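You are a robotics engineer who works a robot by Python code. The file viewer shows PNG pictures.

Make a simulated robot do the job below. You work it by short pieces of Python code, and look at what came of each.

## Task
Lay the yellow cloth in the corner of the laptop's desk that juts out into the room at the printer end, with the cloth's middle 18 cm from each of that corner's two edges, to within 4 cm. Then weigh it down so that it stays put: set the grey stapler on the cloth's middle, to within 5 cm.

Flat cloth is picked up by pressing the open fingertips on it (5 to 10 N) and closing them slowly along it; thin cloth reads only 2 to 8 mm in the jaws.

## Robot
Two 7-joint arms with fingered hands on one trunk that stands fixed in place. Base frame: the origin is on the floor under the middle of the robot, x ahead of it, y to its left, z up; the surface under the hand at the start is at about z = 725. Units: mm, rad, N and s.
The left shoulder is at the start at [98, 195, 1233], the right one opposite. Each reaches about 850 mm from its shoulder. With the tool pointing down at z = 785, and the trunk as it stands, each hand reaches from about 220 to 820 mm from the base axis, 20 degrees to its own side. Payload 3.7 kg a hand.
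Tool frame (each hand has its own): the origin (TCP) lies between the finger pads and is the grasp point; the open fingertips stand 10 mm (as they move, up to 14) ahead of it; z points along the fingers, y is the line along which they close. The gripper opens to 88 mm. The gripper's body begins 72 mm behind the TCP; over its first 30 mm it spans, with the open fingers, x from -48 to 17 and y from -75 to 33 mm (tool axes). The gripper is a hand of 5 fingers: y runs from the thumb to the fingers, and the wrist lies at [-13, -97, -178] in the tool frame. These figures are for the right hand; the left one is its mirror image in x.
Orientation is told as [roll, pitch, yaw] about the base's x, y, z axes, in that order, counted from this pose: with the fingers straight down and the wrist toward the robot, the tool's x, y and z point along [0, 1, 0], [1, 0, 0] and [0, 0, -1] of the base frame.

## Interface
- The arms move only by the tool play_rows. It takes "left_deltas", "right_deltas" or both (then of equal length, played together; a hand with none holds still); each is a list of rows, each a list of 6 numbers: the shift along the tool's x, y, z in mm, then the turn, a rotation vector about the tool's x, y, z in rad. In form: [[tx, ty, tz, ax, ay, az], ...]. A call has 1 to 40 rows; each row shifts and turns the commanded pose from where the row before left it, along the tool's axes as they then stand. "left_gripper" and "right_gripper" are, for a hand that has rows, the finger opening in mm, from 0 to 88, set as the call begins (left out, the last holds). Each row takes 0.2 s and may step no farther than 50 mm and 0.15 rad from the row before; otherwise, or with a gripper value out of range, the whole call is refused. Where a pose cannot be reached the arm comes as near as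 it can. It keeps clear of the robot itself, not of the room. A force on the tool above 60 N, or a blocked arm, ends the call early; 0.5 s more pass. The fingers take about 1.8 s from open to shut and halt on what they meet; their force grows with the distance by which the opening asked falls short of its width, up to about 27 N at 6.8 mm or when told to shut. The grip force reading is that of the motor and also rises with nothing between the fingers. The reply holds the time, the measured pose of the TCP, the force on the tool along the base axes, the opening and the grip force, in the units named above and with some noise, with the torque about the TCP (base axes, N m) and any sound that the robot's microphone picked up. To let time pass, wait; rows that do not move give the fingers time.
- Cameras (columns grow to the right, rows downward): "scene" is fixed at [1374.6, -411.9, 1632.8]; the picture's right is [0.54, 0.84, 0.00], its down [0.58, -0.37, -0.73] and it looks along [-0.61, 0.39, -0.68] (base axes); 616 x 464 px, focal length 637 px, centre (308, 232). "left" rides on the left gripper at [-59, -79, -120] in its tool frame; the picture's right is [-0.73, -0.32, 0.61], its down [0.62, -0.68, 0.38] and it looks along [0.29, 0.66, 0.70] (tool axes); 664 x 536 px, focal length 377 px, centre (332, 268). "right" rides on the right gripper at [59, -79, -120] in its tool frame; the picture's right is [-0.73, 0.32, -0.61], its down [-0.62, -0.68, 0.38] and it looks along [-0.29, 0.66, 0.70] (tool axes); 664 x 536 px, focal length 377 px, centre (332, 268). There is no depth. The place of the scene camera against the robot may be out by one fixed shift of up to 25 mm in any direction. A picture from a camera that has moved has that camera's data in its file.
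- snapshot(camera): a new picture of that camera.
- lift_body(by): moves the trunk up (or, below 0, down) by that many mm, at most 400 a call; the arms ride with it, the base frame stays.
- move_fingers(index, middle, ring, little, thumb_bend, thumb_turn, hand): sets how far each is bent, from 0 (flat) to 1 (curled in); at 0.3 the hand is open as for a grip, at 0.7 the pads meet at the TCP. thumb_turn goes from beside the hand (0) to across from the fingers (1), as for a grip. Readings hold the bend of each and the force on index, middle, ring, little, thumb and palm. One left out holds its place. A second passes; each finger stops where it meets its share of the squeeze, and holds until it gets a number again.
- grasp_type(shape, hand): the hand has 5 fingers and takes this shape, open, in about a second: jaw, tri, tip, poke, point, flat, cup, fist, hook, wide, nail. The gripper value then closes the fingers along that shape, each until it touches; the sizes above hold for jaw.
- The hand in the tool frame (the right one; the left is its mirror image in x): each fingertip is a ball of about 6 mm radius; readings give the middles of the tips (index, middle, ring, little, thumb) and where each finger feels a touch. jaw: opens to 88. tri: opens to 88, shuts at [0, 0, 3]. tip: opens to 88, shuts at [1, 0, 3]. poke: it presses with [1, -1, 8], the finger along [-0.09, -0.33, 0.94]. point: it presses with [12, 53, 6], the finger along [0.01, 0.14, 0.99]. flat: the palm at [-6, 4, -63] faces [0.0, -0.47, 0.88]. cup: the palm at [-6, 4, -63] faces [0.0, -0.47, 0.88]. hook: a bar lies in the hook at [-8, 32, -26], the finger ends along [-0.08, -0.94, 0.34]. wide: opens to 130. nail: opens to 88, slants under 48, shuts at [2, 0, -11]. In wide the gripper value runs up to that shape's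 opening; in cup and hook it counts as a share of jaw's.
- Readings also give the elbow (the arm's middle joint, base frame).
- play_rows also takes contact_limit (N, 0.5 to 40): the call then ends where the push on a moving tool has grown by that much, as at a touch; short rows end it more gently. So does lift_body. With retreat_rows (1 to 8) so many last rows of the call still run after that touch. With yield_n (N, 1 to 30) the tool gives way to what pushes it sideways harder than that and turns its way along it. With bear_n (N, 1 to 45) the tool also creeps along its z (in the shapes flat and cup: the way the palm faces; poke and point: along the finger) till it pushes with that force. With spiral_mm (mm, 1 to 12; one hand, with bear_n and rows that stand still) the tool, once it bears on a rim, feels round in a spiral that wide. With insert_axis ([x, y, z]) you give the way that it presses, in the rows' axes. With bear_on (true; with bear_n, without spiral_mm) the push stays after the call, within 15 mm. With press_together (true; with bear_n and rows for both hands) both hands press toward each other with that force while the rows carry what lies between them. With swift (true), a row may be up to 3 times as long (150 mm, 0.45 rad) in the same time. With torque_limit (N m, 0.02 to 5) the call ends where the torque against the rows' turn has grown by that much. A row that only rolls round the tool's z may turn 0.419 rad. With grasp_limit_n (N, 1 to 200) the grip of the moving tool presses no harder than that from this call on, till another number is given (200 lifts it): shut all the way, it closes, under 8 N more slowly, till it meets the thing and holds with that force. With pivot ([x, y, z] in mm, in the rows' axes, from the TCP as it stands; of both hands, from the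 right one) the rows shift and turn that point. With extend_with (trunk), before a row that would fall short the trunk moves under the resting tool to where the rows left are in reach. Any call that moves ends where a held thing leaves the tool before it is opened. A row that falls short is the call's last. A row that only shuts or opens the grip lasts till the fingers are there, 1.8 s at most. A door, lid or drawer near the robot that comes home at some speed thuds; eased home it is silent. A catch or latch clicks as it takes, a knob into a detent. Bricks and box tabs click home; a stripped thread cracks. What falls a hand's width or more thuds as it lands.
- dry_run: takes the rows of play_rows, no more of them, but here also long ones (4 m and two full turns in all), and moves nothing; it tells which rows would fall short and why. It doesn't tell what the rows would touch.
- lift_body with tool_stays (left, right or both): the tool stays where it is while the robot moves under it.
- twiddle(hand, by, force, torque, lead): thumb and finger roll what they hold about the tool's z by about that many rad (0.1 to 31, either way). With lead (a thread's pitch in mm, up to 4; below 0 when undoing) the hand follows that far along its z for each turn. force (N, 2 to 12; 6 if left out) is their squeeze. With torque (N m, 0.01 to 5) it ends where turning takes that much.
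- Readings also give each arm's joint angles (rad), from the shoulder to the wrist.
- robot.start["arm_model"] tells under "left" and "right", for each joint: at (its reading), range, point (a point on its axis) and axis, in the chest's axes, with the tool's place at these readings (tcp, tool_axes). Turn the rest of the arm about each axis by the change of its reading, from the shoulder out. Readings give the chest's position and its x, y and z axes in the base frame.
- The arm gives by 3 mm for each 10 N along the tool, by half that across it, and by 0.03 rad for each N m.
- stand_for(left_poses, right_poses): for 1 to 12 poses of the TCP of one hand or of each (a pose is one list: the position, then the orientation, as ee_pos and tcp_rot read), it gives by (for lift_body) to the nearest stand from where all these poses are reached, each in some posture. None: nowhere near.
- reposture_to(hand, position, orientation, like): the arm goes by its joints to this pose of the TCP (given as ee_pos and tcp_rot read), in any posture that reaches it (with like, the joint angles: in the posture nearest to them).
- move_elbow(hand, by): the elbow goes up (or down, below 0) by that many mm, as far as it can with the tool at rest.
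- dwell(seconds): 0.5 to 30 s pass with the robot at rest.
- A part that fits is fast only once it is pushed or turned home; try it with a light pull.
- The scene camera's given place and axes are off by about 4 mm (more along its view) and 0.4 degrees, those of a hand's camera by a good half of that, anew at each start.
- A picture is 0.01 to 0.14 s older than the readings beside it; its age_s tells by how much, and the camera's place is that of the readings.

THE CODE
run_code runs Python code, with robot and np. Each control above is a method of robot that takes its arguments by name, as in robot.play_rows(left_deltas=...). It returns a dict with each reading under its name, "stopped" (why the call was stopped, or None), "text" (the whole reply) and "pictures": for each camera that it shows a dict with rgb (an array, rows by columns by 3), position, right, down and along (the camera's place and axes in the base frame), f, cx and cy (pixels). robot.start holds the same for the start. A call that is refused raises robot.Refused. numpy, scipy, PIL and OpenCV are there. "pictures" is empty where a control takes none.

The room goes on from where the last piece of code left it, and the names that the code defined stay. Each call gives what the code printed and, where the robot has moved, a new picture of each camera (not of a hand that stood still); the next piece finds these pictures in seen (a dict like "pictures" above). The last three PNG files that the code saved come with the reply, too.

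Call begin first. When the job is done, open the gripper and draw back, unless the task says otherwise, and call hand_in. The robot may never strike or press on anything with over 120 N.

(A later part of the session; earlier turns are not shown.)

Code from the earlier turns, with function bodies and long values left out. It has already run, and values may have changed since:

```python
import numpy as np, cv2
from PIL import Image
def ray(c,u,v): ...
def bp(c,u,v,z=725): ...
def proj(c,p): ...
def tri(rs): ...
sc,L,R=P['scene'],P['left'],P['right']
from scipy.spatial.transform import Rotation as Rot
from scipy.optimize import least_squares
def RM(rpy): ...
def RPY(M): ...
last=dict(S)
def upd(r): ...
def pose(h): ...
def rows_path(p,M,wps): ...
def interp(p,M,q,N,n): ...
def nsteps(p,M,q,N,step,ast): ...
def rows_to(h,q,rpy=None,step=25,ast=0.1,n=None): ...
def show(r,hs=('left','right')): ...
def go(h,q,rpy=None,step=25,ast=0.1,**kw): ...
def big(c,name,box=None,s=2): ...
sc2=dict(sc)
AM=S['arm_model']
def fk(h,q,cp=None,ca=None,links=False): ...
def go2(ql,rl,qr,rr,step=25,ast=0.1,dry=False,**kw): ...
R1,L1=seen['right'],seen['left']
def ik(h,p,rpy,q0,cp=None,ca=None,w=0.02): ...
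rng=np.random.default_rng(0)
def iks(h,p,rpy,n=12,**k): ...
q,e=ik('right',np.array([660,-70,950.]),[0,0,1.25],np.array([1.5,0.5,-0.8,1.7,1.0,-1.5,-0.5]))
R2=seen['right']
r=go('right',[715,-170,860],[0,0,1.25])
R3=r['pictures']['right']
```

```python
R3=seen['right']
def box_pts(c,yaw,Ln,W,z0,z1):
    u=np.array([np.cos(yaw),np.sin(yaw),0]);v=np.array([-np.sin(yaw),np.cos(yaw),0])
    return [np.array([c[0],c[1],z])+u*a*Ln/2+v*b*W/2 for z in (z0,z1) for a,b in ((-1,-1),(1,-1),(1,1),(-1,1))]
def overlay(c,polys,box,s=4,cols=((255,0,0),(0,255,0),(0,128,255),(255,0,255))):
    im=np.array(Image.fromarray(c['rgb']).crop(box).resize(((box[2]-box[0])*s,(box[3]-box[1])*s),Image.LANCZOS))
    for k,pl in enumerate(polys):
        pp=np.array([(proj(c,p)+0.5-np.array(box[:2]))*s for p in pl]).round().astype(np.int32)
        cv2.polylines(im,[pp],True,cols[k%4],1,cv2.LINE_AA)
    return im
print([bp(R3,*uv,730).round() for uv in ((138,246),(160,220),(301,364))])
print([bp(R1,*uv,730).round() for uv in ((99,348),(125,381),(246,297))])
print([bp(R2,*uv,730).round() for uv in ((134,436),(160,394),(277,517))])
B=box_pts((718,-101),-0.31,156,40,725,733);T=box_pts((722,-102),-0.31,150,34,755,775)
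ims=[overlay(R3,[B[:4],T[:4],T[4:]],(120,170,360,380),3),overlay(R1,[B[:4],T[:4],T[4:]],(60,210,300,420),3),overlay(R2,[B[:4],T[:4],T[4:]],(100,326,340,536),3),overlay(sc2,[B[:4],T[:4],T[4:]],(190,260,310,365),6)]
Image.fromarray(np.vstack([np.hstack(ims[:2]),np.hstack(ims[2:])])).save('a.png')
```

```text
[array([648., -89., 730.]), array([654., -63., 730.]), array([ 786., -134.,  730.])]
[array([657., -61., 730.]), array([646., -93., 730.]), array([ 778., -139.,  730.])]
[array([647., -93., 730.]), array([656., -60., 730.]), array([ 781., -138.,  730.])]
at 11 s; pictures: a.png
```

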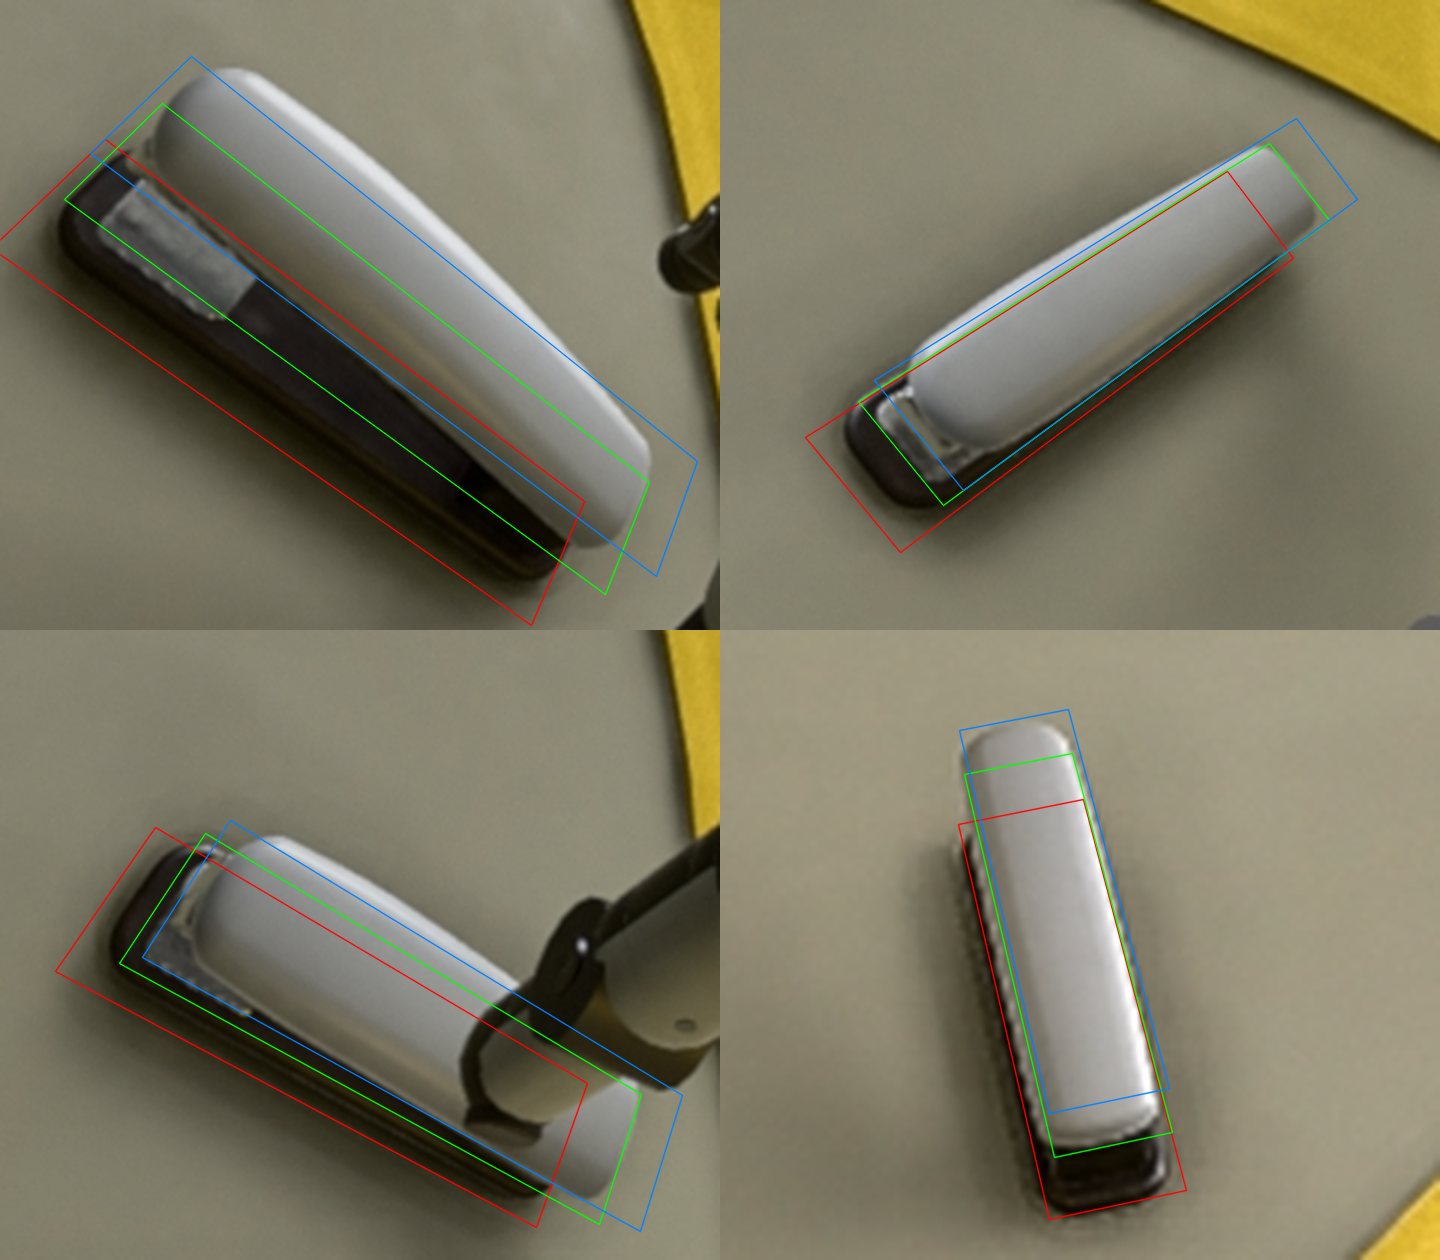

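```python
r=go('right',[721,-99,825],[0,0,1.25],step=20)
r=go('right',[721,-99,759],[0,0,1.25],step=10,contact_limit=4)
print(r['text'])
```

```text
stopped: None t 12.7
right [720.5, -97.5, 825.3] [0.003, 0.005, 1.251] F [0.0, -0.1, -0.4] M [0.03, -0.04, -0.04] open 87.5 gf 0.0 ff [0.0, 0.1, 0.0, 0.0, 0.0, 0.0] q [1.312, 0.449, -0.696, 1.36, 1.239, -1.353, -0.724] el [427.8, -321.4, 939.8]
stopped: None t 15.7
right [719.0, -98.5, 757.7] [0.0, -0.005, 1.25] F [0.3, 0.6, -0.6] M [0.01, -0.01, -0.01] open 87.5 gf 0.1 ff [0.0, 0.0, 0.0, 0.0, 0.0, 0.1] q [1.234, 0.415, -0.707, 1.251, 1.218, -1.239, -0.846] el [418.8, -316.3, 922.7]
time_s: 15.7
left_ee_pos: [599.4, 299.9, 959.4]
left_tcp_rot: [-0.005, -0.003, 0.001]
left_ft_force: [-0.6, 0.9, 0.7]
left_moment: [-0.03, 0.02, 0.01]
left_opening: 88.0
left_grip_force: 0.0
left_shape: jaw
left_bend: [0.3, 0.3, 0.3, 0.3, 0.3, 0.97]
left_finger forces: [0.1, 0.0, 0.0, 0.0, 0.1, 0.0]
left_fingertips: [[-4.6, 49.1, 2.6], [9.0, 50.6, 2.5], [23.2, 50.1, 0.2], [36.6, 48.6, -15.8], [-0.2, -50.0, 0.6]]
left_joint angles: [0.897, 0.749, 0.0, 2.21, 0.761, -1.831, 0.436]
left_elbow: [311.8, 420.7, 920.0]
right_ee_pos: [719.0, -98.5, 757.7]
right_tcp_rot: [0.0, -0.005, 1.25]
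right_ft_force: [0.3, 0.6, -0.6]
right_moment: [0.01, -0.01, -0.01]
right_opening: 87.5
right_grip_force: 0.1
right_shape: jaw
right_bend: [0.3, 0.3, 0.3, 0.3, 0.3, 0.97]
right_finger forces: [0.0, 0.0, 0.0, 0.0, 0.0, 0.1]
right_fingertips: [[5.2, 49.4, 2.5], [-9.2, 50.0, 2.9], [-22.4, 49.9, 0.4], [-35.9, 48.4, -16.3], [-0.1, -50.2, 1.2]]
right_joint angles: [1.234, 0.415, -0.707, 1.251, 1.218, -1.239, -0.846]
right_elbow: [418.8, -316.3, 922.7]
right joints allow a turn about the tool's z of: [3.316, -1.047]
trunk travel left (down, up): [-152.0, 264.0]
chest position: [162.8, 0.5, 1136.1]
chest axes: [[0.8961, 0.0, -0.4439], [0.0, 1.0, 0.0], [0.4439, 0.0, 0.8961]]
at 16 s; pictures: scene, right
```

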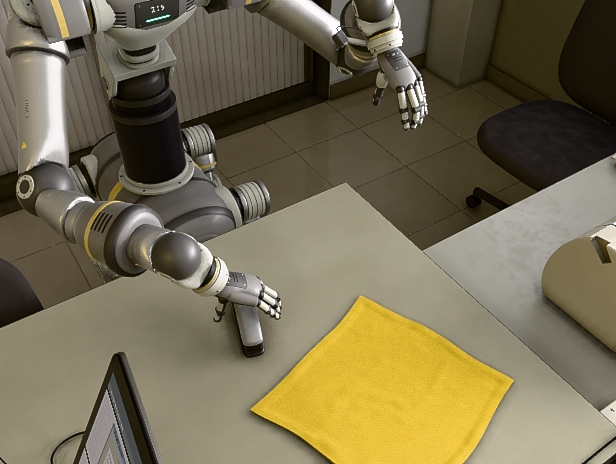

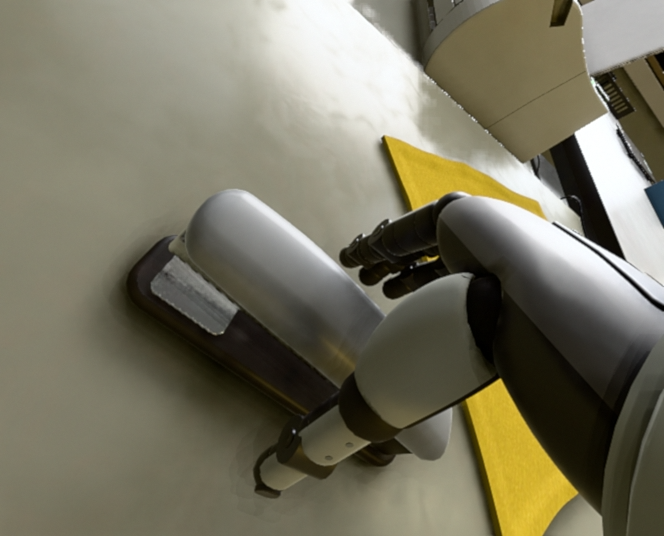

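```python
R4=seen['right']
u=np.array([np.cos(-.32),np.sin(-.32),0]);v=np.array([-u[1],u[0],0]);c0=np.array([721,-99,725.])
def onplane(c,uv,off):
    o,d=ray(c,*uv);t=((c0+v*off-o)@v)/(d@v);p=o+d*t;return round((p-c0)@u),round(p[2])
print('cover low edge',[onplane(R4,uv,-15) for uv in ((192,258),(240,304),(290,346),(335,386))])
print('cover low edge R3',[onplane(R3,uv,-15) for uv in ((180,235),(215,267),(250,298),(290,333),(310,351))])
print('base low edge',[onplane(R4,uv,-18) for uv in ((135,303),(200,352),(290,411))])
print('top far',[onplane(R4,uv,8) for uv in ((240,190),(290,222),(340,268),(380,312))])
big(R4,'a.png',(100,170,480,500),3)
```

```text
cover low edge [(-61, 777), (-41, 772), (-18, 770), (6, 766)]
cover low edge R3 [(-55, 774), (-28, 770), (3, 765), (41, 761), (62, 757)]
base low edge [(-66, 734), (-35, 730), (10, 732)]
top far [(-63, 788), (-45, 792), (-22, 791), (1, 787)]
at 16 s; pictures: a.png
```

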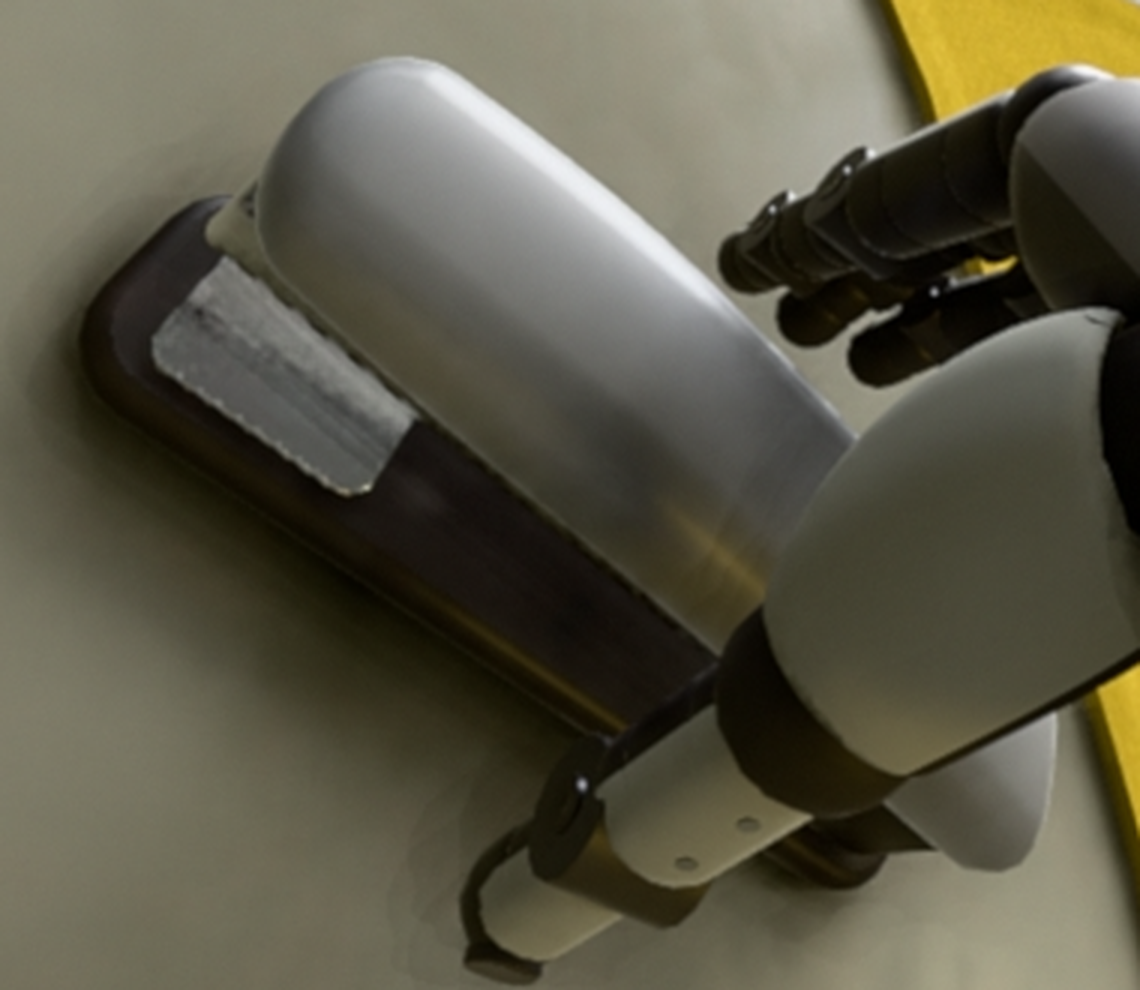

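```python
r=go('right',[722,-99,769],[0,0,1.25],step=6)
Z=[0.0]*6
r=upd(robot.play_rows(right_deltas=[Z]*10,right_gripper=0,grasp_limit_n=16));show(r,('right',))
print([l for l in r['text'].split('\n') if l.startswith('right')])
```

```text
stopped: None t 16.6
right [722.4, -99.9, 769.6] [0.0, -0.005, 1.25] F [0.2, -0.2, -0.2] M [0.0, 0.0, 0.01] open 87.5 gf 0.0 ff [0.0, 0.0, 0.0, 0.0, 0.0, 0.0] q [1.25, 0.419, -0.702, 1.255, 1.223, -1.258, -0.838] el [418.7, -307.9, 925.8]
stopped: None t 20.9
right [722.7, -99.8, 769.7] [-0.002, -0.005, 1.251] F [0.7, 0.1, 0.2] M [0.0, -0.01, 0.06] open 27.8 gf 15.4 ff [7.8, 4.7, 2.8, 0.0, 15.2, 0.0] q [1.25, 0.419, -0.702, 1.255, 1.223, -1.258, -0.84] el [418.7, -307.9, 925.8]
['right_ee_pos: [722.7, -99.8, 769.7]', 'right_tcp_rot: [-0.002, -0.005, 1.251]', 'right_ft_force: [0.7, 0.1, 0.2]', 'right_mean force: [0.25, 0.2, 0.05]', 'right_moment: [0.0, -0.01, 0.06]', 'right_opening: 27.8', 'right_grip_force: 15.4', 'right_shape: jaw', 'right_bend: [0.57, 0.56, 0.57, 0.62, 0.55, 1.0]', 'right_finger forces: [7.8, 4.7, 2.8, 0.0, 15.2, 0.0]', 'right_fingertips: [[5.2, 19.8, 4.3], [-8.5, 21.7, 3.3], [-22.7, 20.9, 0.0], [-36.1, 17.5, -10.3], [0.1, -22.2, 2.4]]', 'right_touch: [[5.1, 17.6, 1.1], [-8.5, 16.8, 3.0], [-22.3, 16.9, 1.1], -, [-0.6, -17.9, 1.0]]', 'right_joint angles: [1.25, 0.419, -0.702, 1.255, 1.223, -1.258, -0.84]', 'right_elbow: [418.7, -307.9, 925.8]', "right joints allow a turn about the tool's z of: [3.491, -1.047]"]
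at 21 s; pictures: scene, right
```

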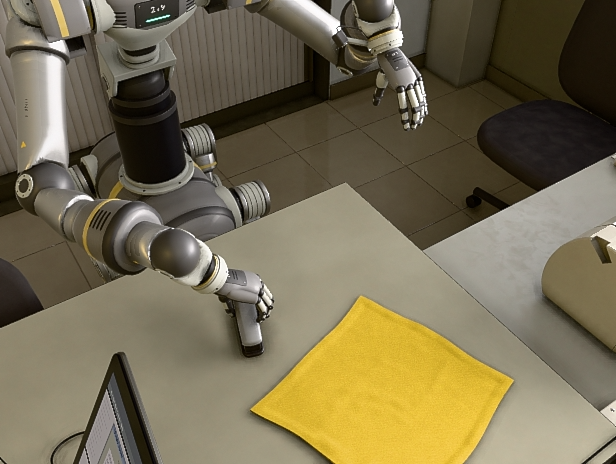

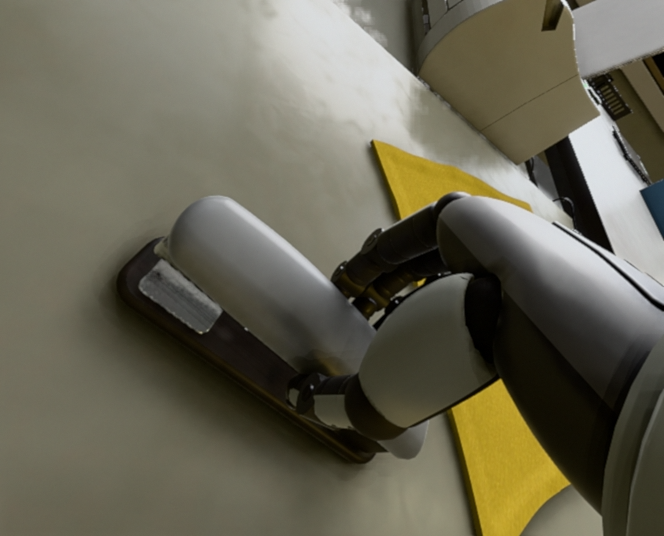

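```python
R5=seen['right']
p,M=pose('right');print(p)
r=go('right',p+[0,0,20],None,step=4)
r=upd(robot.dwell(seconds=0.6));print([l for l in r['text'].split('\n') if l.startswith('right')])
```

```text
[722.7 -99.8 769.7]
stopped: None t 22.2
right [723.7, -100.5, 789.1] [-0.001, -0.004, 1.25] F [0.3, -0.7, -2.5] M [-0.02, 0.01, -0.01] open 27.3 gf 16.0 ff [7.4, 4.6, 2.7, 0.0, 15.5, 0.0] q [1.281, 0.442, -0.721, 1.292, 1.248, -1.276, -0.798] el [423.3, -318.7, 933.6]
['right_ee_pos: [723.7, -100.6, 788.9]', 'right_tcp_rot: [0.001, -0.004, 1.25]', 'right_ft_force: [0.9, 0.0, -1.7]', 'right_mean force: [-0.37, -0.49, -2.35]', 'right_moment: [0.03, 0.02, 0.01]', 'right_opening: 27.3', 'right_grip_force: 16.6', 'right_shape: jaw', 'right_bend: [0.57, 0.57, 0.57, 0.62, 0.55, 1.0]', 'right_finger forces: [7.3, 4.6, 2.7, 0.0, 15.5, 0.0]', 'right_fingertips: [[5.2, 19.8, 4.3], [-8.5, 21.7, 3.3], [-22.4, 20.0, 0.1], [-36.1, 17.5, -10.3], [1.2, -22.0, 2.1]]', 'right_touch: [[4.9, 16.8, 0.4], [-8.9, 16.8, 3.0], [-23.3, 16.3, -0.3], -, [0.2, -17.6, 1.5]]', 'right_joint angles: [1.281, 0.442, -0.721, 1.292, 1.248, -1.276, -0.798]', 'right_elbow: [425.4, -318.9, 935.2]']
at 23 s; pictures: scene, right
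```

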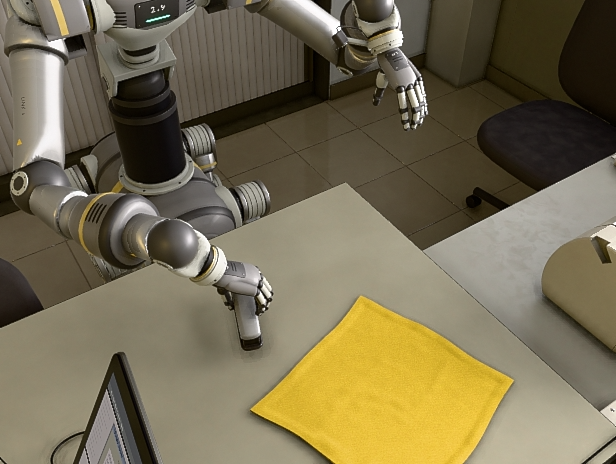

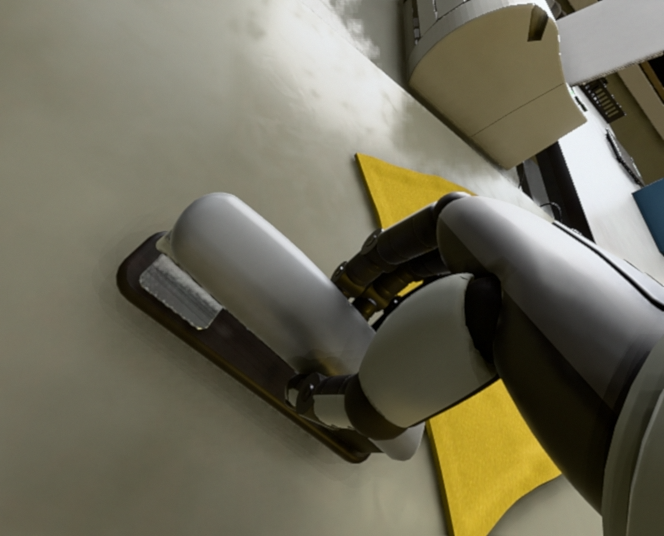

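```python
print(robot.dry_run(right_deltas=rows_to('right',[670,-235,792],[0,0,1.15]))['text'])
r=go('right',[670,-235,792],[0,0,1.15],step=12)
r=go('right',[670,-235,775],[0,0,1.15],step=5,contact_limit=3)
if not r['stopped']:
    r=go('right',[670,-235,765],[0,0,1.15],step=1,contact_limit=2.5)
r=upd(robot.dwell(seconds=0.6));print(r['right_ee_pos'],r['right_mean force'])
```

```text
every row is in reach
right fingertips at the last pose, as now bent (base frame): [[673.0, -214.0, 789.0], [686.0, -219.0, 790.0], [699.0, -225.0, 793.0], [709.0, -233.0, 803.0], [660.0, -254.0, 792.0]]
stopped: None t 25.8
right [670.0, -234.7, 793.2] [-0.004, 0.011, 1.155] F [0.9, 0.2, -1.9] M [0.0, 0.02, 0.01] open 26.7 gf 15.3 ff [7.3, 4.9, 2.9, 0.0, 15.9, 0.0] q [1.08, 0.763, -0.562, 1.529, 1.372, -1.285, -0.813] el [351.5, -413.9, 937.3]
stopped: None t 27.0
right [670.1, -233.9, 775.4] [-0.006, -0.006, 1.146] F [-0.6, -0.2, -1.9] M [0.04, 0.03, -0.03] open 27.0 gf 15.3 ff [7.4, 4.3, 2.3, 0.0, 15.0, 0.0] q [1.052, 0.752, -0.559, 1.503, 1.374, -1.246, -0.846] el [345.1, -411.4, 933.5]
stopped: stopped in row 5 (right hand): the force on the tool changed by as much as was asked; the commanded pose now lies on the row's line, as far along as the tool got t 28.4
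right [670.2, -234.8, 773.3] [-0.005, -0.007, 1.146] F [-0.4, 0.5, -0.2] M [0.0, 0.01, 0.01] open 13.2 gf 15.6 ff [0.0, 0.3, 0.1, 0.8, 0.0, 0.0] q [1.047, 0.75, -0.559, 1.496, 1.372, -1.241, -0.855] el [343.3, -410.4, 932.4]
[670.1, -234.7, 773.4] [-0.42, 0.74, -0.75]
at 29 s; pictures: scene, right
```

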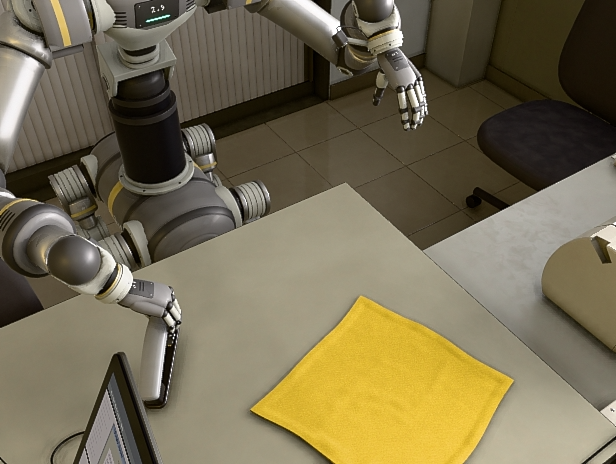

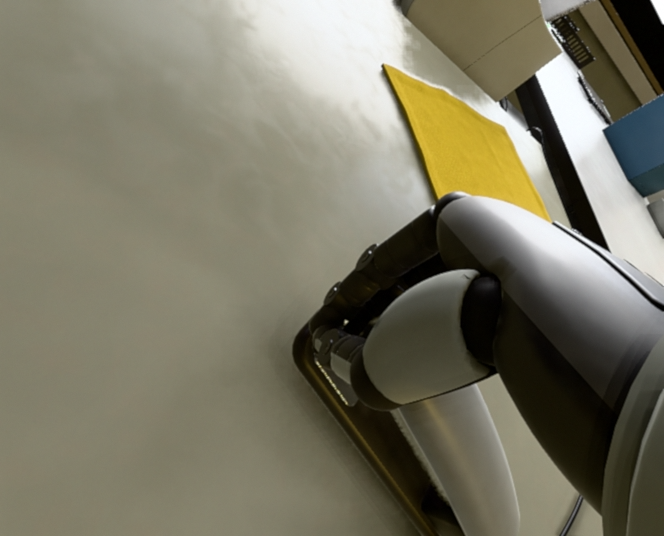

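```python
print(r['text'])
R6=seen['right'];S6=seen['scene']
big(S6,'a.png',(90,260,230,430),7)
big(R6,'b.png',(260,240,600,536),3)
```

```text
time_s: 29.1
left_ee_pos: [599.4, 300.0, 959.2]
left_tcp_rot: [-0.005, -0.003, 0.001]
left_ft_force: [-0.6, -0.3, 0.8]
left_mean force: [0.22, 0.31, -0.03]
left_moment: [-0.02, -0.02, 0.01]
left_opening: 88.0
left_grip_force: 0.0
left_shape: jaw
left_bend: [0.3, 0.3, 0.3, 0.3, 0.3, 0.97]
left_finger forces: [0.0, 0.0, 0.1, 0.0, 0.0, 0.0]
left_fingertips: [[-4.6, 49.1, 2.6], [9.0, 50.6, 2.5], [23.2, 50.1, 0.2], [36.6, 48.6, -15.8], [-0.2, -50.0, 0.6]]
left_joint angles: [0.897, 0.749, 0.0, 2.208, 0.761, -1.831, 0.435]
left_elbow: [308.9, 420.3, 920.0]
right_ee_pos: [670.1, -234.7, 773.4]
right_tcp_rot: [-0.005, -0.007, 1.146]
right_ft_force: [-0.9, 0.1, -0.7]
right_mean force: [-0.42, 0.74, -0.75]
right_moment: [-0.07, -0.02, 0.02]
right_opening: 7.0
right_grip_force: 16.0
right_shape: jaw
right_bend: [0.7, 0.71, 0.65, 0.64, 0.67, 1.0]
right_finger forces: [0.0, 0.2, 0.1, 1.1, 0.0, 0.0]
right_fingertips: [[4.8, 6.0, 1.5], [-9.0, 5.5, 1.1], [-22.1, 11.5, -0.2], [-36.3, 15.1, -10.1], [0.5, 0.1, -1.6]]
right_touch: [-, -, -, [-34.7, 10.4, -10.0], -]
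right_joint angles: [1.047, 0.75, -0.559, 1.496, 1.372, -1.241, -0.855]
right_elbow: [343.3, -410.4, 932.4]
trunk travel left (down, up): [-152.0, 264.0]
chest position: [162.8, 0.5, 1136.1]
chest axes: [[0.8961, 0.0, -0.4438], [0.0, 1.0, 0.0], [0.4438, 0.0, 0.8961]]
at 29 s; pictures: a.png, b.png
```

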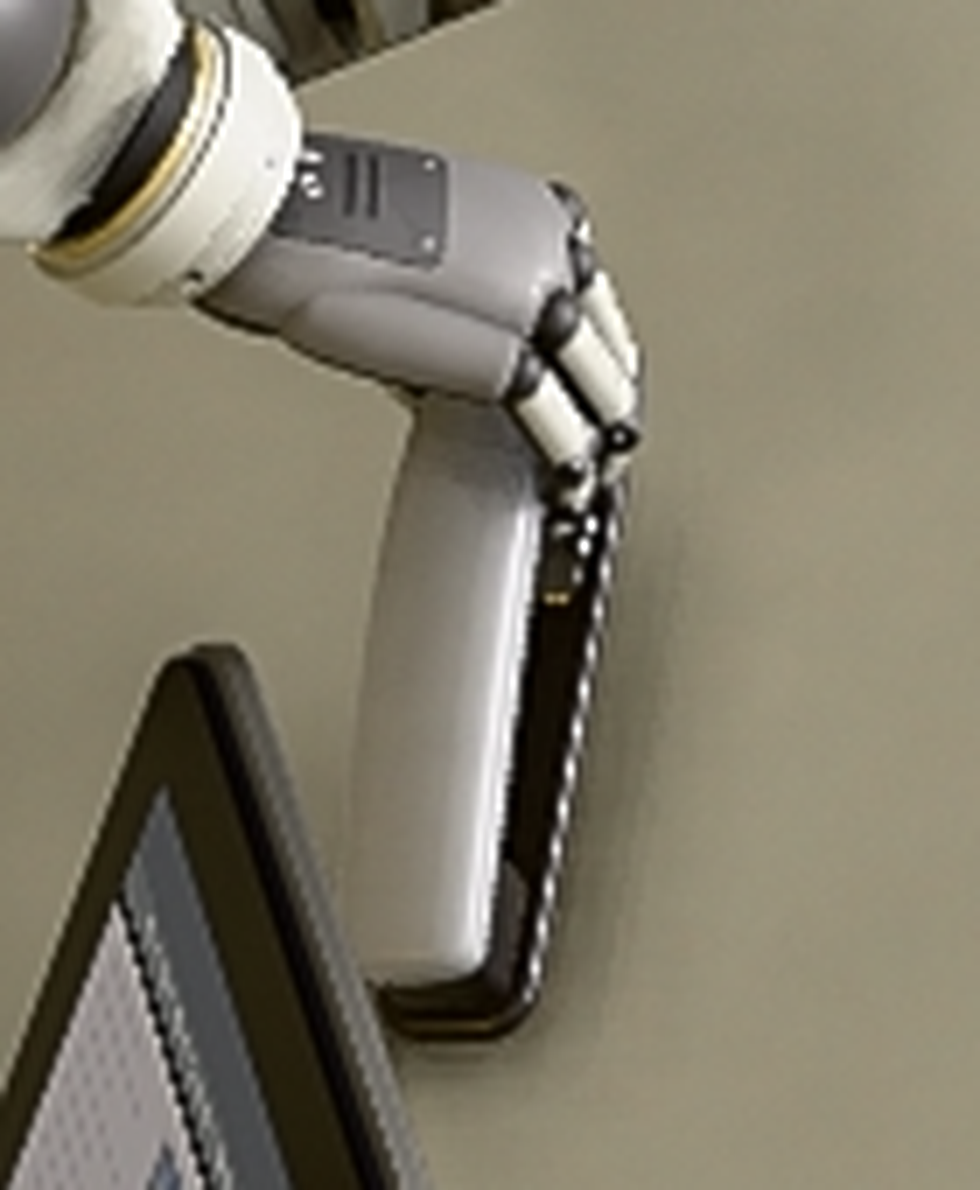

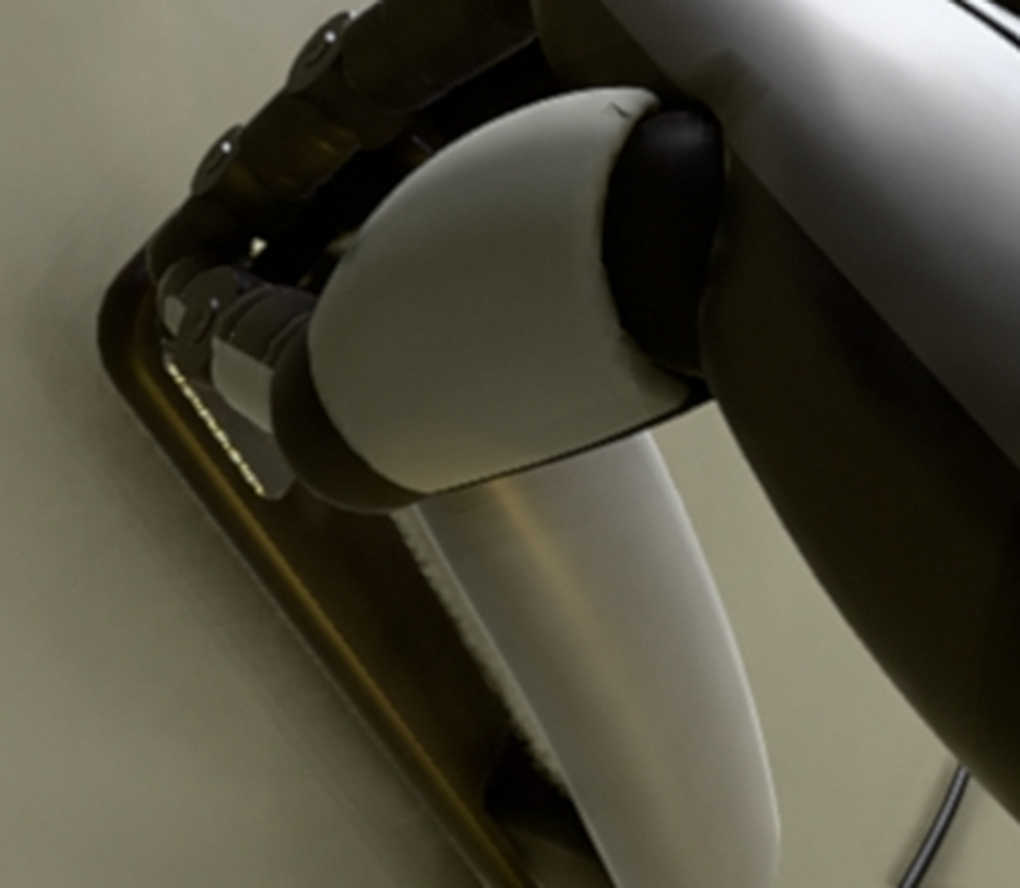

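```python
r=upd(robot.play_rows(right_deltas=[Z]*4,right_gripper=25));show(r,('right',))
r=upd(robot.play_rows(right_deltas=[[2,0,0,0,0,0]]*5,right_gripper=60));show(r,('right',))
p,M=pose('right')
r=go('right',p+[0,0,70],None,step=10,right_gripper=88)
r=go('right',[710,-270,880],[0,0,1.0],step=15)
```

```text
stopped: None t 31.0
right [670.4, -235.0, 771.7] [0.004, -0.008, 1.146] F [-0.2, 0.2, -2.0] M [0.01, 0.01, -0.01] open 26.0 gf 0.0 ff [0.0, 0.2, 0.6, 0.0, 1.3, 0.0] q [1.049, 0.747, -0.559, 1.487, 1.379, -1.244, -0.859] el [345.2, -411.5, 928.8]
stopped: None t 32.4
right [658.9, -229.9, 771.5] [0.004, -0.008, 1.146] F [0.8, 0.0, 0.4] M [-0.01, 0.03, -0.01] open 58.4 gf 0.1 ff [0.0, 0.0, 0.1, 0.0, 0.0, 0.0] q [1.023, 0.764, -0.553, 1.539, 1.374, -1.237, -0.829] el [337.1, -414.5, 930.1]
stopped: None t 34.2
right [661.6, -229.8, 842.5] [0.004, -0.008, 1.146] F [-0.1, -0.4, 1.1] M [0.01, 0.0, 0.01] open 82.5 gf 0.0 ff [0.0, 0.1, 0.0, 0.0, 0.0, 0.0] q [1.11, 0.805, -0.524, 1.637, 1.408, -1.351, -0.71] el [347.8, -426.7, 952.3]
stopped: None t 35.6
right [708.2, -269.4, 881.0] [0.0, -0.001, 1.001] F [0.1, -0.5, 0.2] M [-0.02, 0.01, 0.0] open 82.5 gf 0.0 ff [0.0, 0.0, 0.0, 0.1, 0.1, 0.0] q [1.26, 0.78, -0.511, 1.459, 1.381, -1.401, -0.677] el [374.0, -417.6, 974.4]
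at 36 s; pictures: scene, right
```

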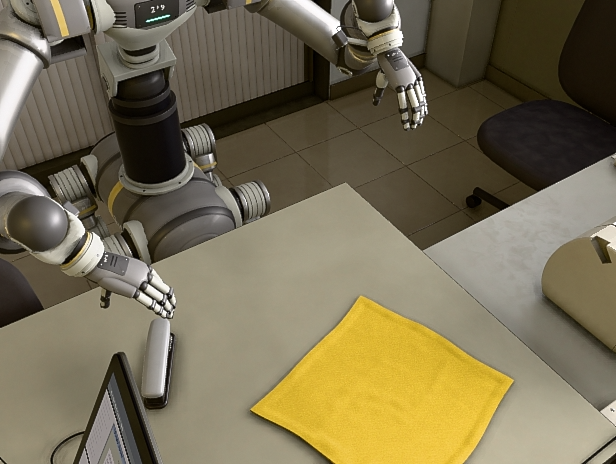

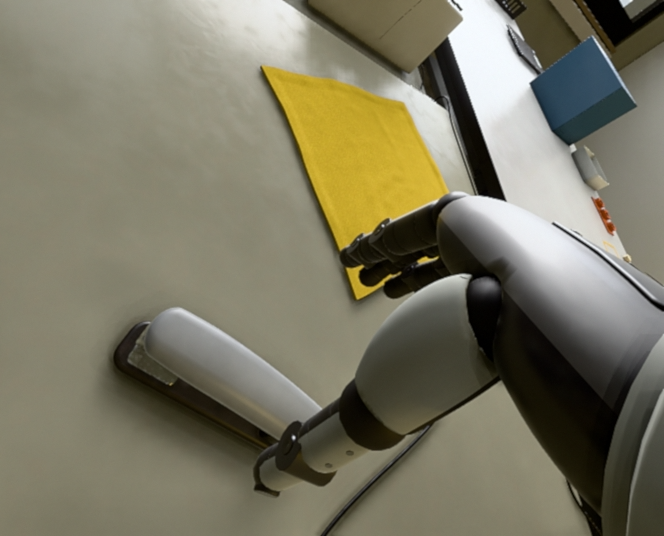

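```python
R7=seen['right']
r=go('right',[690,-200,930],[0,0,0.8],step=20)
t=go2([700,220,980],[0,0,0.1],[730,-120,980],[0,0,0.33],dry=True)
if 'fall short' not in t:
    go2([700,220,980],[0,0,0.1],[730,-120,980],[0,0,0.33])
    r=upd(robot.lift_body(by=-90));show(r);print(r['chest position'],r['chest axes'],r['trunk travel left (down, up)'])
```

```text
stopped: None t 37.1
right [689.0, -198.8, 929.1] [-0.006, 0.005, 0.798] F [-0.1, 0.1, -0.3] M [0.02, 0.01, -0.03] open 82.5 gf 0.0 ff [0.1, 0.0, 0.0, 0.0, 0.0, 0.1] q [1.29, 0.749, -0.546, 1.747, 1.194, -1.433, -0.183] el [386.2, -411.2, 975.4]
every row is in reach
left fingertips at the last pose, as now bent (base frame): [[749.0, 220.0, 978.0], [749.0, 234.0, 977.0], [747.0, 248.0, 980.0], [744.0, 261.0, 996.0], [650.0, 215.0, 979.0]]
right fingertips at the last pose, as now bent (base frame): [[777.0, -100.0, 978.0], [782.0, -114.0, 977.0], [788.0, -126.0, 980.0], [789.0, -140.0, 997.0], [685.0, -137.0, 979.0]]
stopped: None t 38.7
left [700.4, 218.5, 980.2] [0.008, 0.003, 0.101] F [0.0, 0.8, 0.4] M [0.01, 0.0, -0.01] open 88.0 gf 0.1 ff [0.1, 0.0, 0.1, 0.0, 0.0, 0.0] q [1.316, 0.576, -0.442, 1.892, 0.571, -1.833, 0.614] el [412.3, 366.5, 959.0]
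right [731.2, -121.0, 981.6] [0.005, 0.001, 0.331] F [0.2, -0.1, -0.7] M [0.04, 0.01, -0.02] open 82.5 gf 0.2 ff [0.0, 0.0, 0.1, 0.1, 0.0, 0.0] q [1.491, 0.504, -0.672, 1.71, 0.806, -1.599, 0.408] el [450.5, -339.3, 993.9]
stopped: None t 40.3
left [699.1, 221.1, 893.4] [0.002, -0.003, 0.102] F [-0.3, 0.8, 0.1] M [0.01, 0.01, -0.01] open 88.0 gf 0.0 ff [0.0, 0.0, 0.0, 0.0, 0.1, 0.0] q [1.487, 0.578, -0.297, 2.164, 0.578, -2.016, 0.644] el [462.4, 371.3, 837.4]
right [730.1, -120.7, 893.3] [0.003, -0.004, 0.333] F [0.3, -0.4, 0.0] M [-0.01, -0.03, 0.01] open 82.5 gf 0.0 ff [0.0, 0.1, 0.1, 0.0, 0.1, 0.1] q [1.623, 0.466, -0.483, 2.004, 0.733, -1.826, 0.442] el [498.0, -333.9, 853.1]
[236.4, 0.1, 1045.4] [[0.7256, 0.0, -0.6882], [0.0, 1.0, 0.0], [0.6882, 0.0, 0.7256]] [-62.0, 354.0]
at 40 s; pictures: scene, right, left
```

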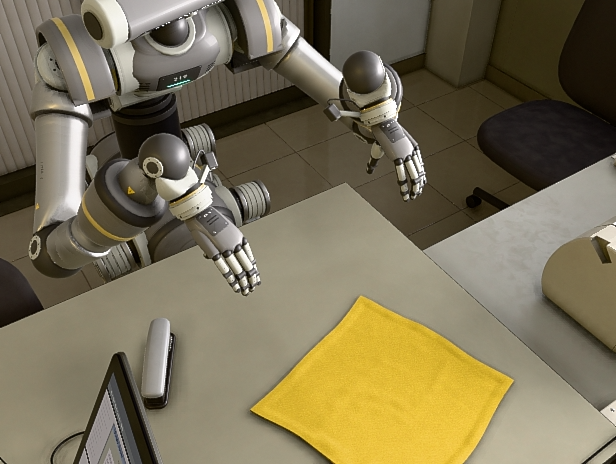

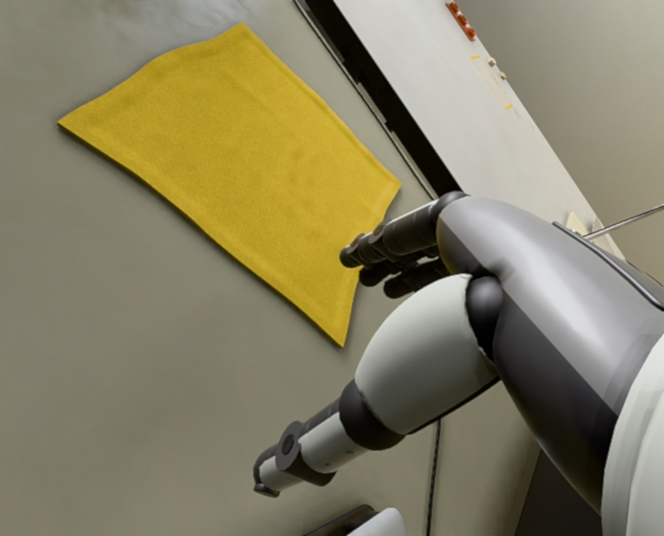

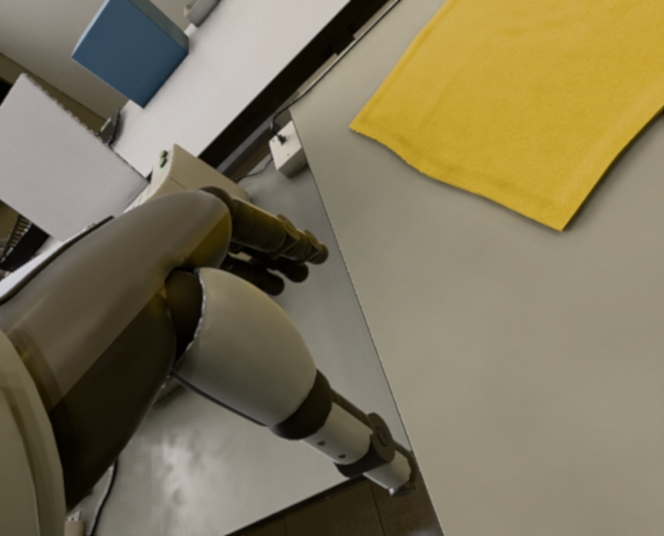

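```python
R8,L8=seen['right'],seen['left']
r=upd(robot.move_elbow(hand='right',by=140));show(r,('right',))
r=upd(robot.move_elbow(hand='left',by=140));show(r,('left',))
def top(c,z=727,x0=440,x1=1240,y0=-400,y1=400,s=1.0):
    xs=np.arange(x1,x0,-1/s);ys=np.arange(y1,y0,-1/s)
    X,Y=np.meshgrid(xs,ys,indexing='ij')
    Q=np.stack([X,Y,np.full_like(X,z)],-1)-np.array(c['position'])
    d=Q@np.array(c['along']);d=np.where(d>1,d,np.nan)
    U=c['cx']+c['f']*(Q@np.array(c['right']))/d;V=c['cy']+c['f']*(Q@np.array(c['down']))/d
    im=cv2.remap(np.ascontiguousarray(c['rgb']),np.nan_to_num(U,nan=-9).astype(np.float32),np.nan_to_num(V,nan=-9).astype(np.float32),cv2.INTER_LINEAR)
    return im,X,Y
def ymask(im):
    h=cv2.cvtColor(im,cv2.COLOR_RGB2HSV)
    m=((h[...,0]>15)&(h[...,0]<35)&(h[...,1]>140)&(h[...,2]>80)).astype(np.uint8)
    n,lab,st,_=cv2.connectedComponentsWithStats(m)
    return (lab==1+np.argmax(st[1:,4])) if n>1 else m>0
def tops(cs,name='a.png',x0=440,x1=1240,y0=-400,y1=400,s=0.8,marks=()):
    out=[]
    for c in cs:
        im,X,Y=top(c,x0=x0,x1=x1,y0=y0,y1=y1,s=s);m=ymask(im)
        if m.sum(): print('area cm2',round(m.sum()/s/s/100),'centroid',X[m].mean().round(),Y[m].mean().round(),'x',X[m].min().round(),X[m].max().round(),'y',Y[m].min().round(),Y[m].max().round())
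        px=lambda x,y:(int((y1-y)*s),int((x1-x)*s))
        for x in range(500,x1,100): cv2.line(im,px(x,y1),px(x,y0),(90,90,200),1);cv2.putText(im,str(x),px(x,y1),0,0.4,(255,255,255))
        for y in range(-300,y1,100): cv2.line(im,px(x0,y),px(x1,y),(90,90,200),1);cv2.putText(im,str(y),px(x0+4,y),0,0.4,(255,255,255))
        cv2.rectangle(im,px(517,257),px(823,-49),(0,255,0),1);cv2.drawMarker(im,px(670,104),(0,255,0),0,10)
        for q in marks: cv2.circle(im,px(q[0],q[1]),4,(255,0,0),1)
        out.append(im)
    Image.fromarray(np.hstack(out)).save(name)
tops([R8,sc2],marks=[(843,77),(908,-119)])
```

```text
stopped: None t 41.9
right [731.5, -121.3, 890.0] [0.004, -0.001, 0.334] F [0.2, -0.2, 1.0] M [-0.01, 0.02, -0.01] open 82.5 gf 0.0 ff [0.0, 0.0, 0.1, 0.0, 0.0, 0.0] q [2.112, 0.831, -1.178, 2.004, 1.072, -1.377, 0.789] el [492.4, -420.6, 986.8]
stopped: None t 43.5
left [700.4, 220.2, 889.6] [0.001, 0.004, 0.103] F [-0.9, 0.0, 0.9] M [0.0, 0.03, 0.01] open 88.0 gf 0.1 ff [0.0, 0.0, 0.0, 0.0, 0.0, 0.1] q [1.97, 1.03, -1.014, 2.162, 0.963, -1.593, 1.08] el [439.2, 466.8, 977.4]
area cm2 890 centroid 972.0 23.0 x 780.0 1162.0 y -180.0 209.0
area cm2 843 centroid 961.0 27.0 x 782.0 1131.0 y -185.0 210.0
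at 44 s; pictures: scene, right, left, a.png
```

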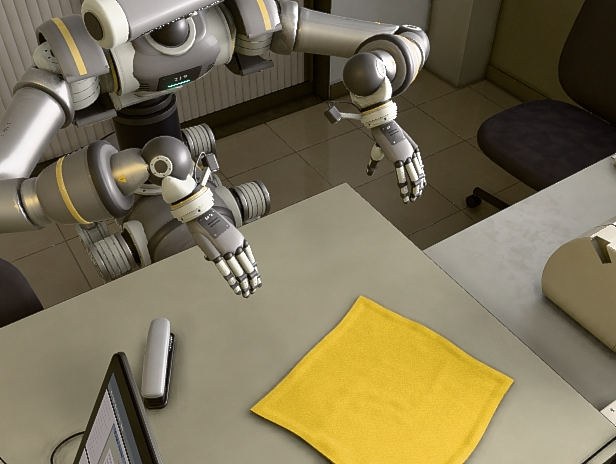

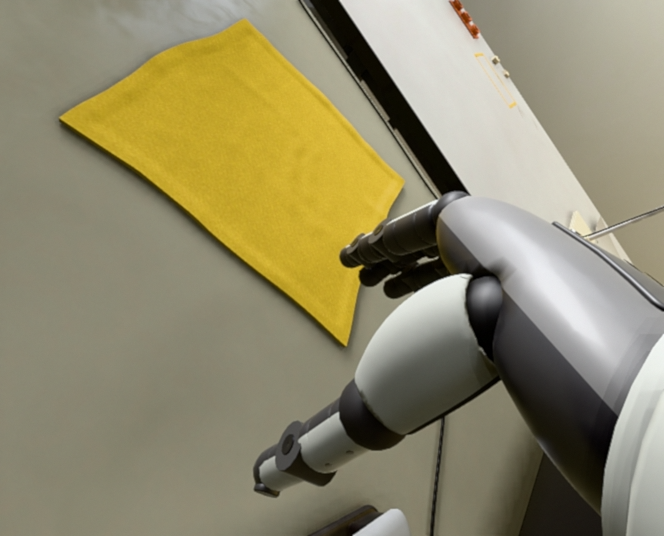

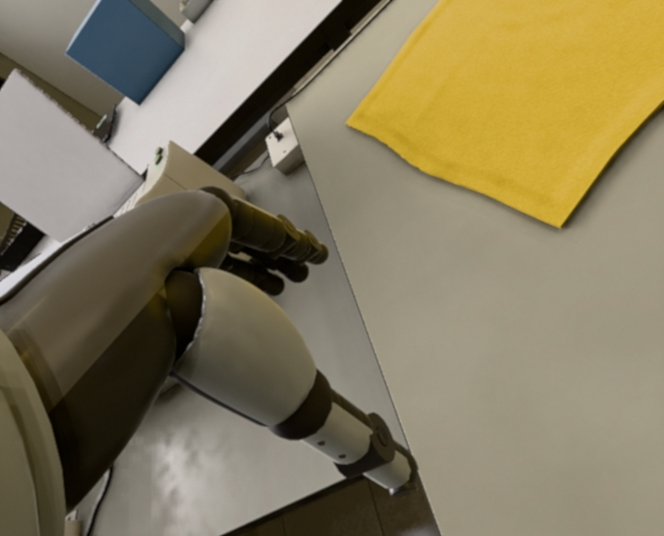

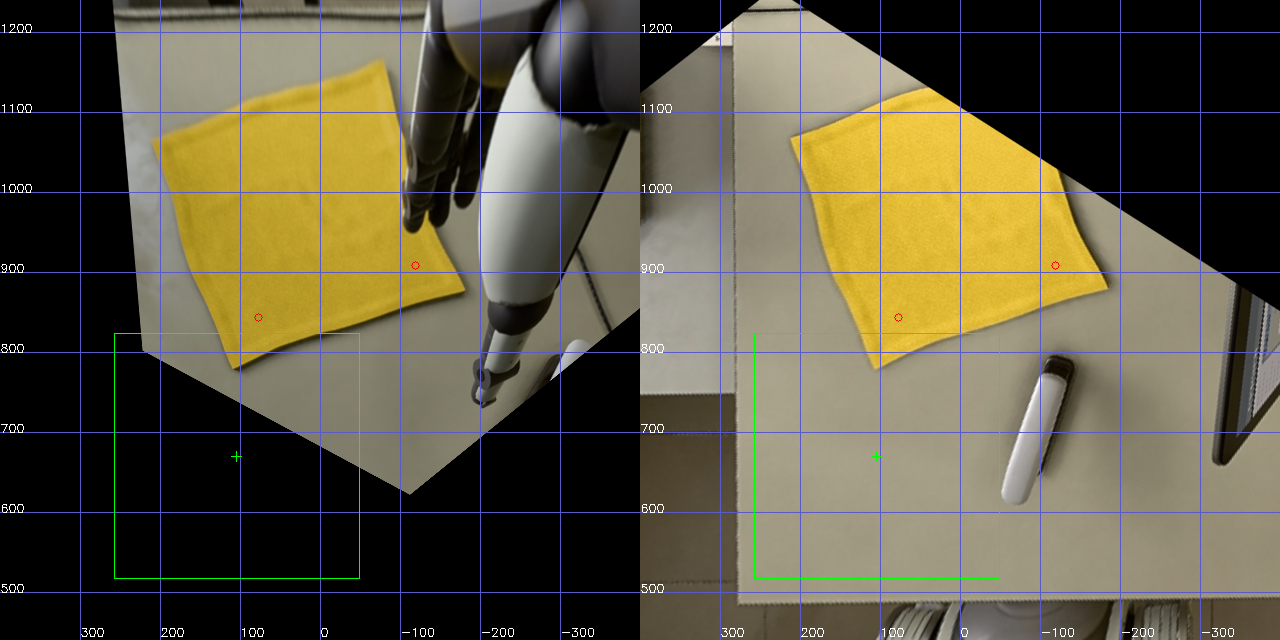

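```python
def scn(c=None):
    c=dict(c or seen['scene']);c['position']=np.array(c['position'])+np.array([20,10,0]);return c
t=go2([843,77,800],[0,0,0.33],[907,-113,800],[0,0,0.33],dry=True)
if 'fall short' not in t:
    r=go2([843,77,800],[0,0,0.33],[907,-113,800],[0,0,0.33],step=15,left_gripper=40,right_gripper=40)
    go2([843,77,733],[0,0,0.33],[907,-113,733],[0,0,0.33],dry=True)
    print(r['left_fingertips'],r['right_fingertips'])
```

```text
every row is in reach
left fingertips at the last pose, as now bent (base frame): [[890.0, 88.0, 799.0], [887.0, 101.0, 798.0], [882.0, 114.0, 801.0], [876.0, 126.0, 817.0], [795.0, 60.0, 800.0]]
right fingertips at the last pose, as now bent (base frame): [[952.0, -93.0, 797.0], [958.0, -107.0, 796.0], [963.0, -119.0, 799.0], [964.0, -132.0, 816.0], [860.0, -130.0, 798.0]]
stopped: None t 47.1
left [842.2, 74.8, 798.9] [-0.001, 0.002, 0.327] F [-0.2, -0.8, -0.7] M [-0.03, 0.0, 0.02] open 40.4 gf 0.1 ff [0.0, 0.0, 0.1, 0.0, 0.0, 0.0] q [1.991, 0.389, -1.218, 1.459, 0.611, -1.555, 1.262] el [555.1, 297.3, 935.6]
right [906.1, -112.8, 799.0] [0.0, -0.003, 0.327] F [-0.6, 0.2, -2.0] M [0.03, -0.04, -0.03] open 40.4 gf 0.1 ff [0.0, 0.1, 0.1, 0.1, 0.1, 0.0] q [2.058, 0.452, -1.227, 1.148, 1.038, -1.052, 0.36] el [553.5, -316.0, 956.1]
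every row is in reach
left fingertips at the last pose, as now bent (base frame): [[870.0, 83.0, 732.0], [865.0, 96.0, 732.0], [861.0, 110.0, 735.0], [858.0, 122.0, 745.0], [819.0, 71.0, 733.0]]
right fingertips at the last pose, as now bent (base frame): [[931.0, -101.0, 731.0], [935.0, -114.0, 731.0], [941.0, -127.0, 734.0], [945.0, -138.0, 744.0], [882.0, -123.0, 732.0]]
[[-5.7, 25.6, 3.4], [8.6, 26.1, 3.1], [23.0, 26.9, 0.2], [35.9, 27.4, -10.5], [-0.4, -25.8, 1.9]] [[5.2, 26.2, 3.1], [-8.7, 26.3, 2.7], [-22.8, 27.1, -0.6], [-34.9, 28.0, -9.4], [0.3, -27.4, 2.0]]
at 47 s; pictures: scene, right, left
```

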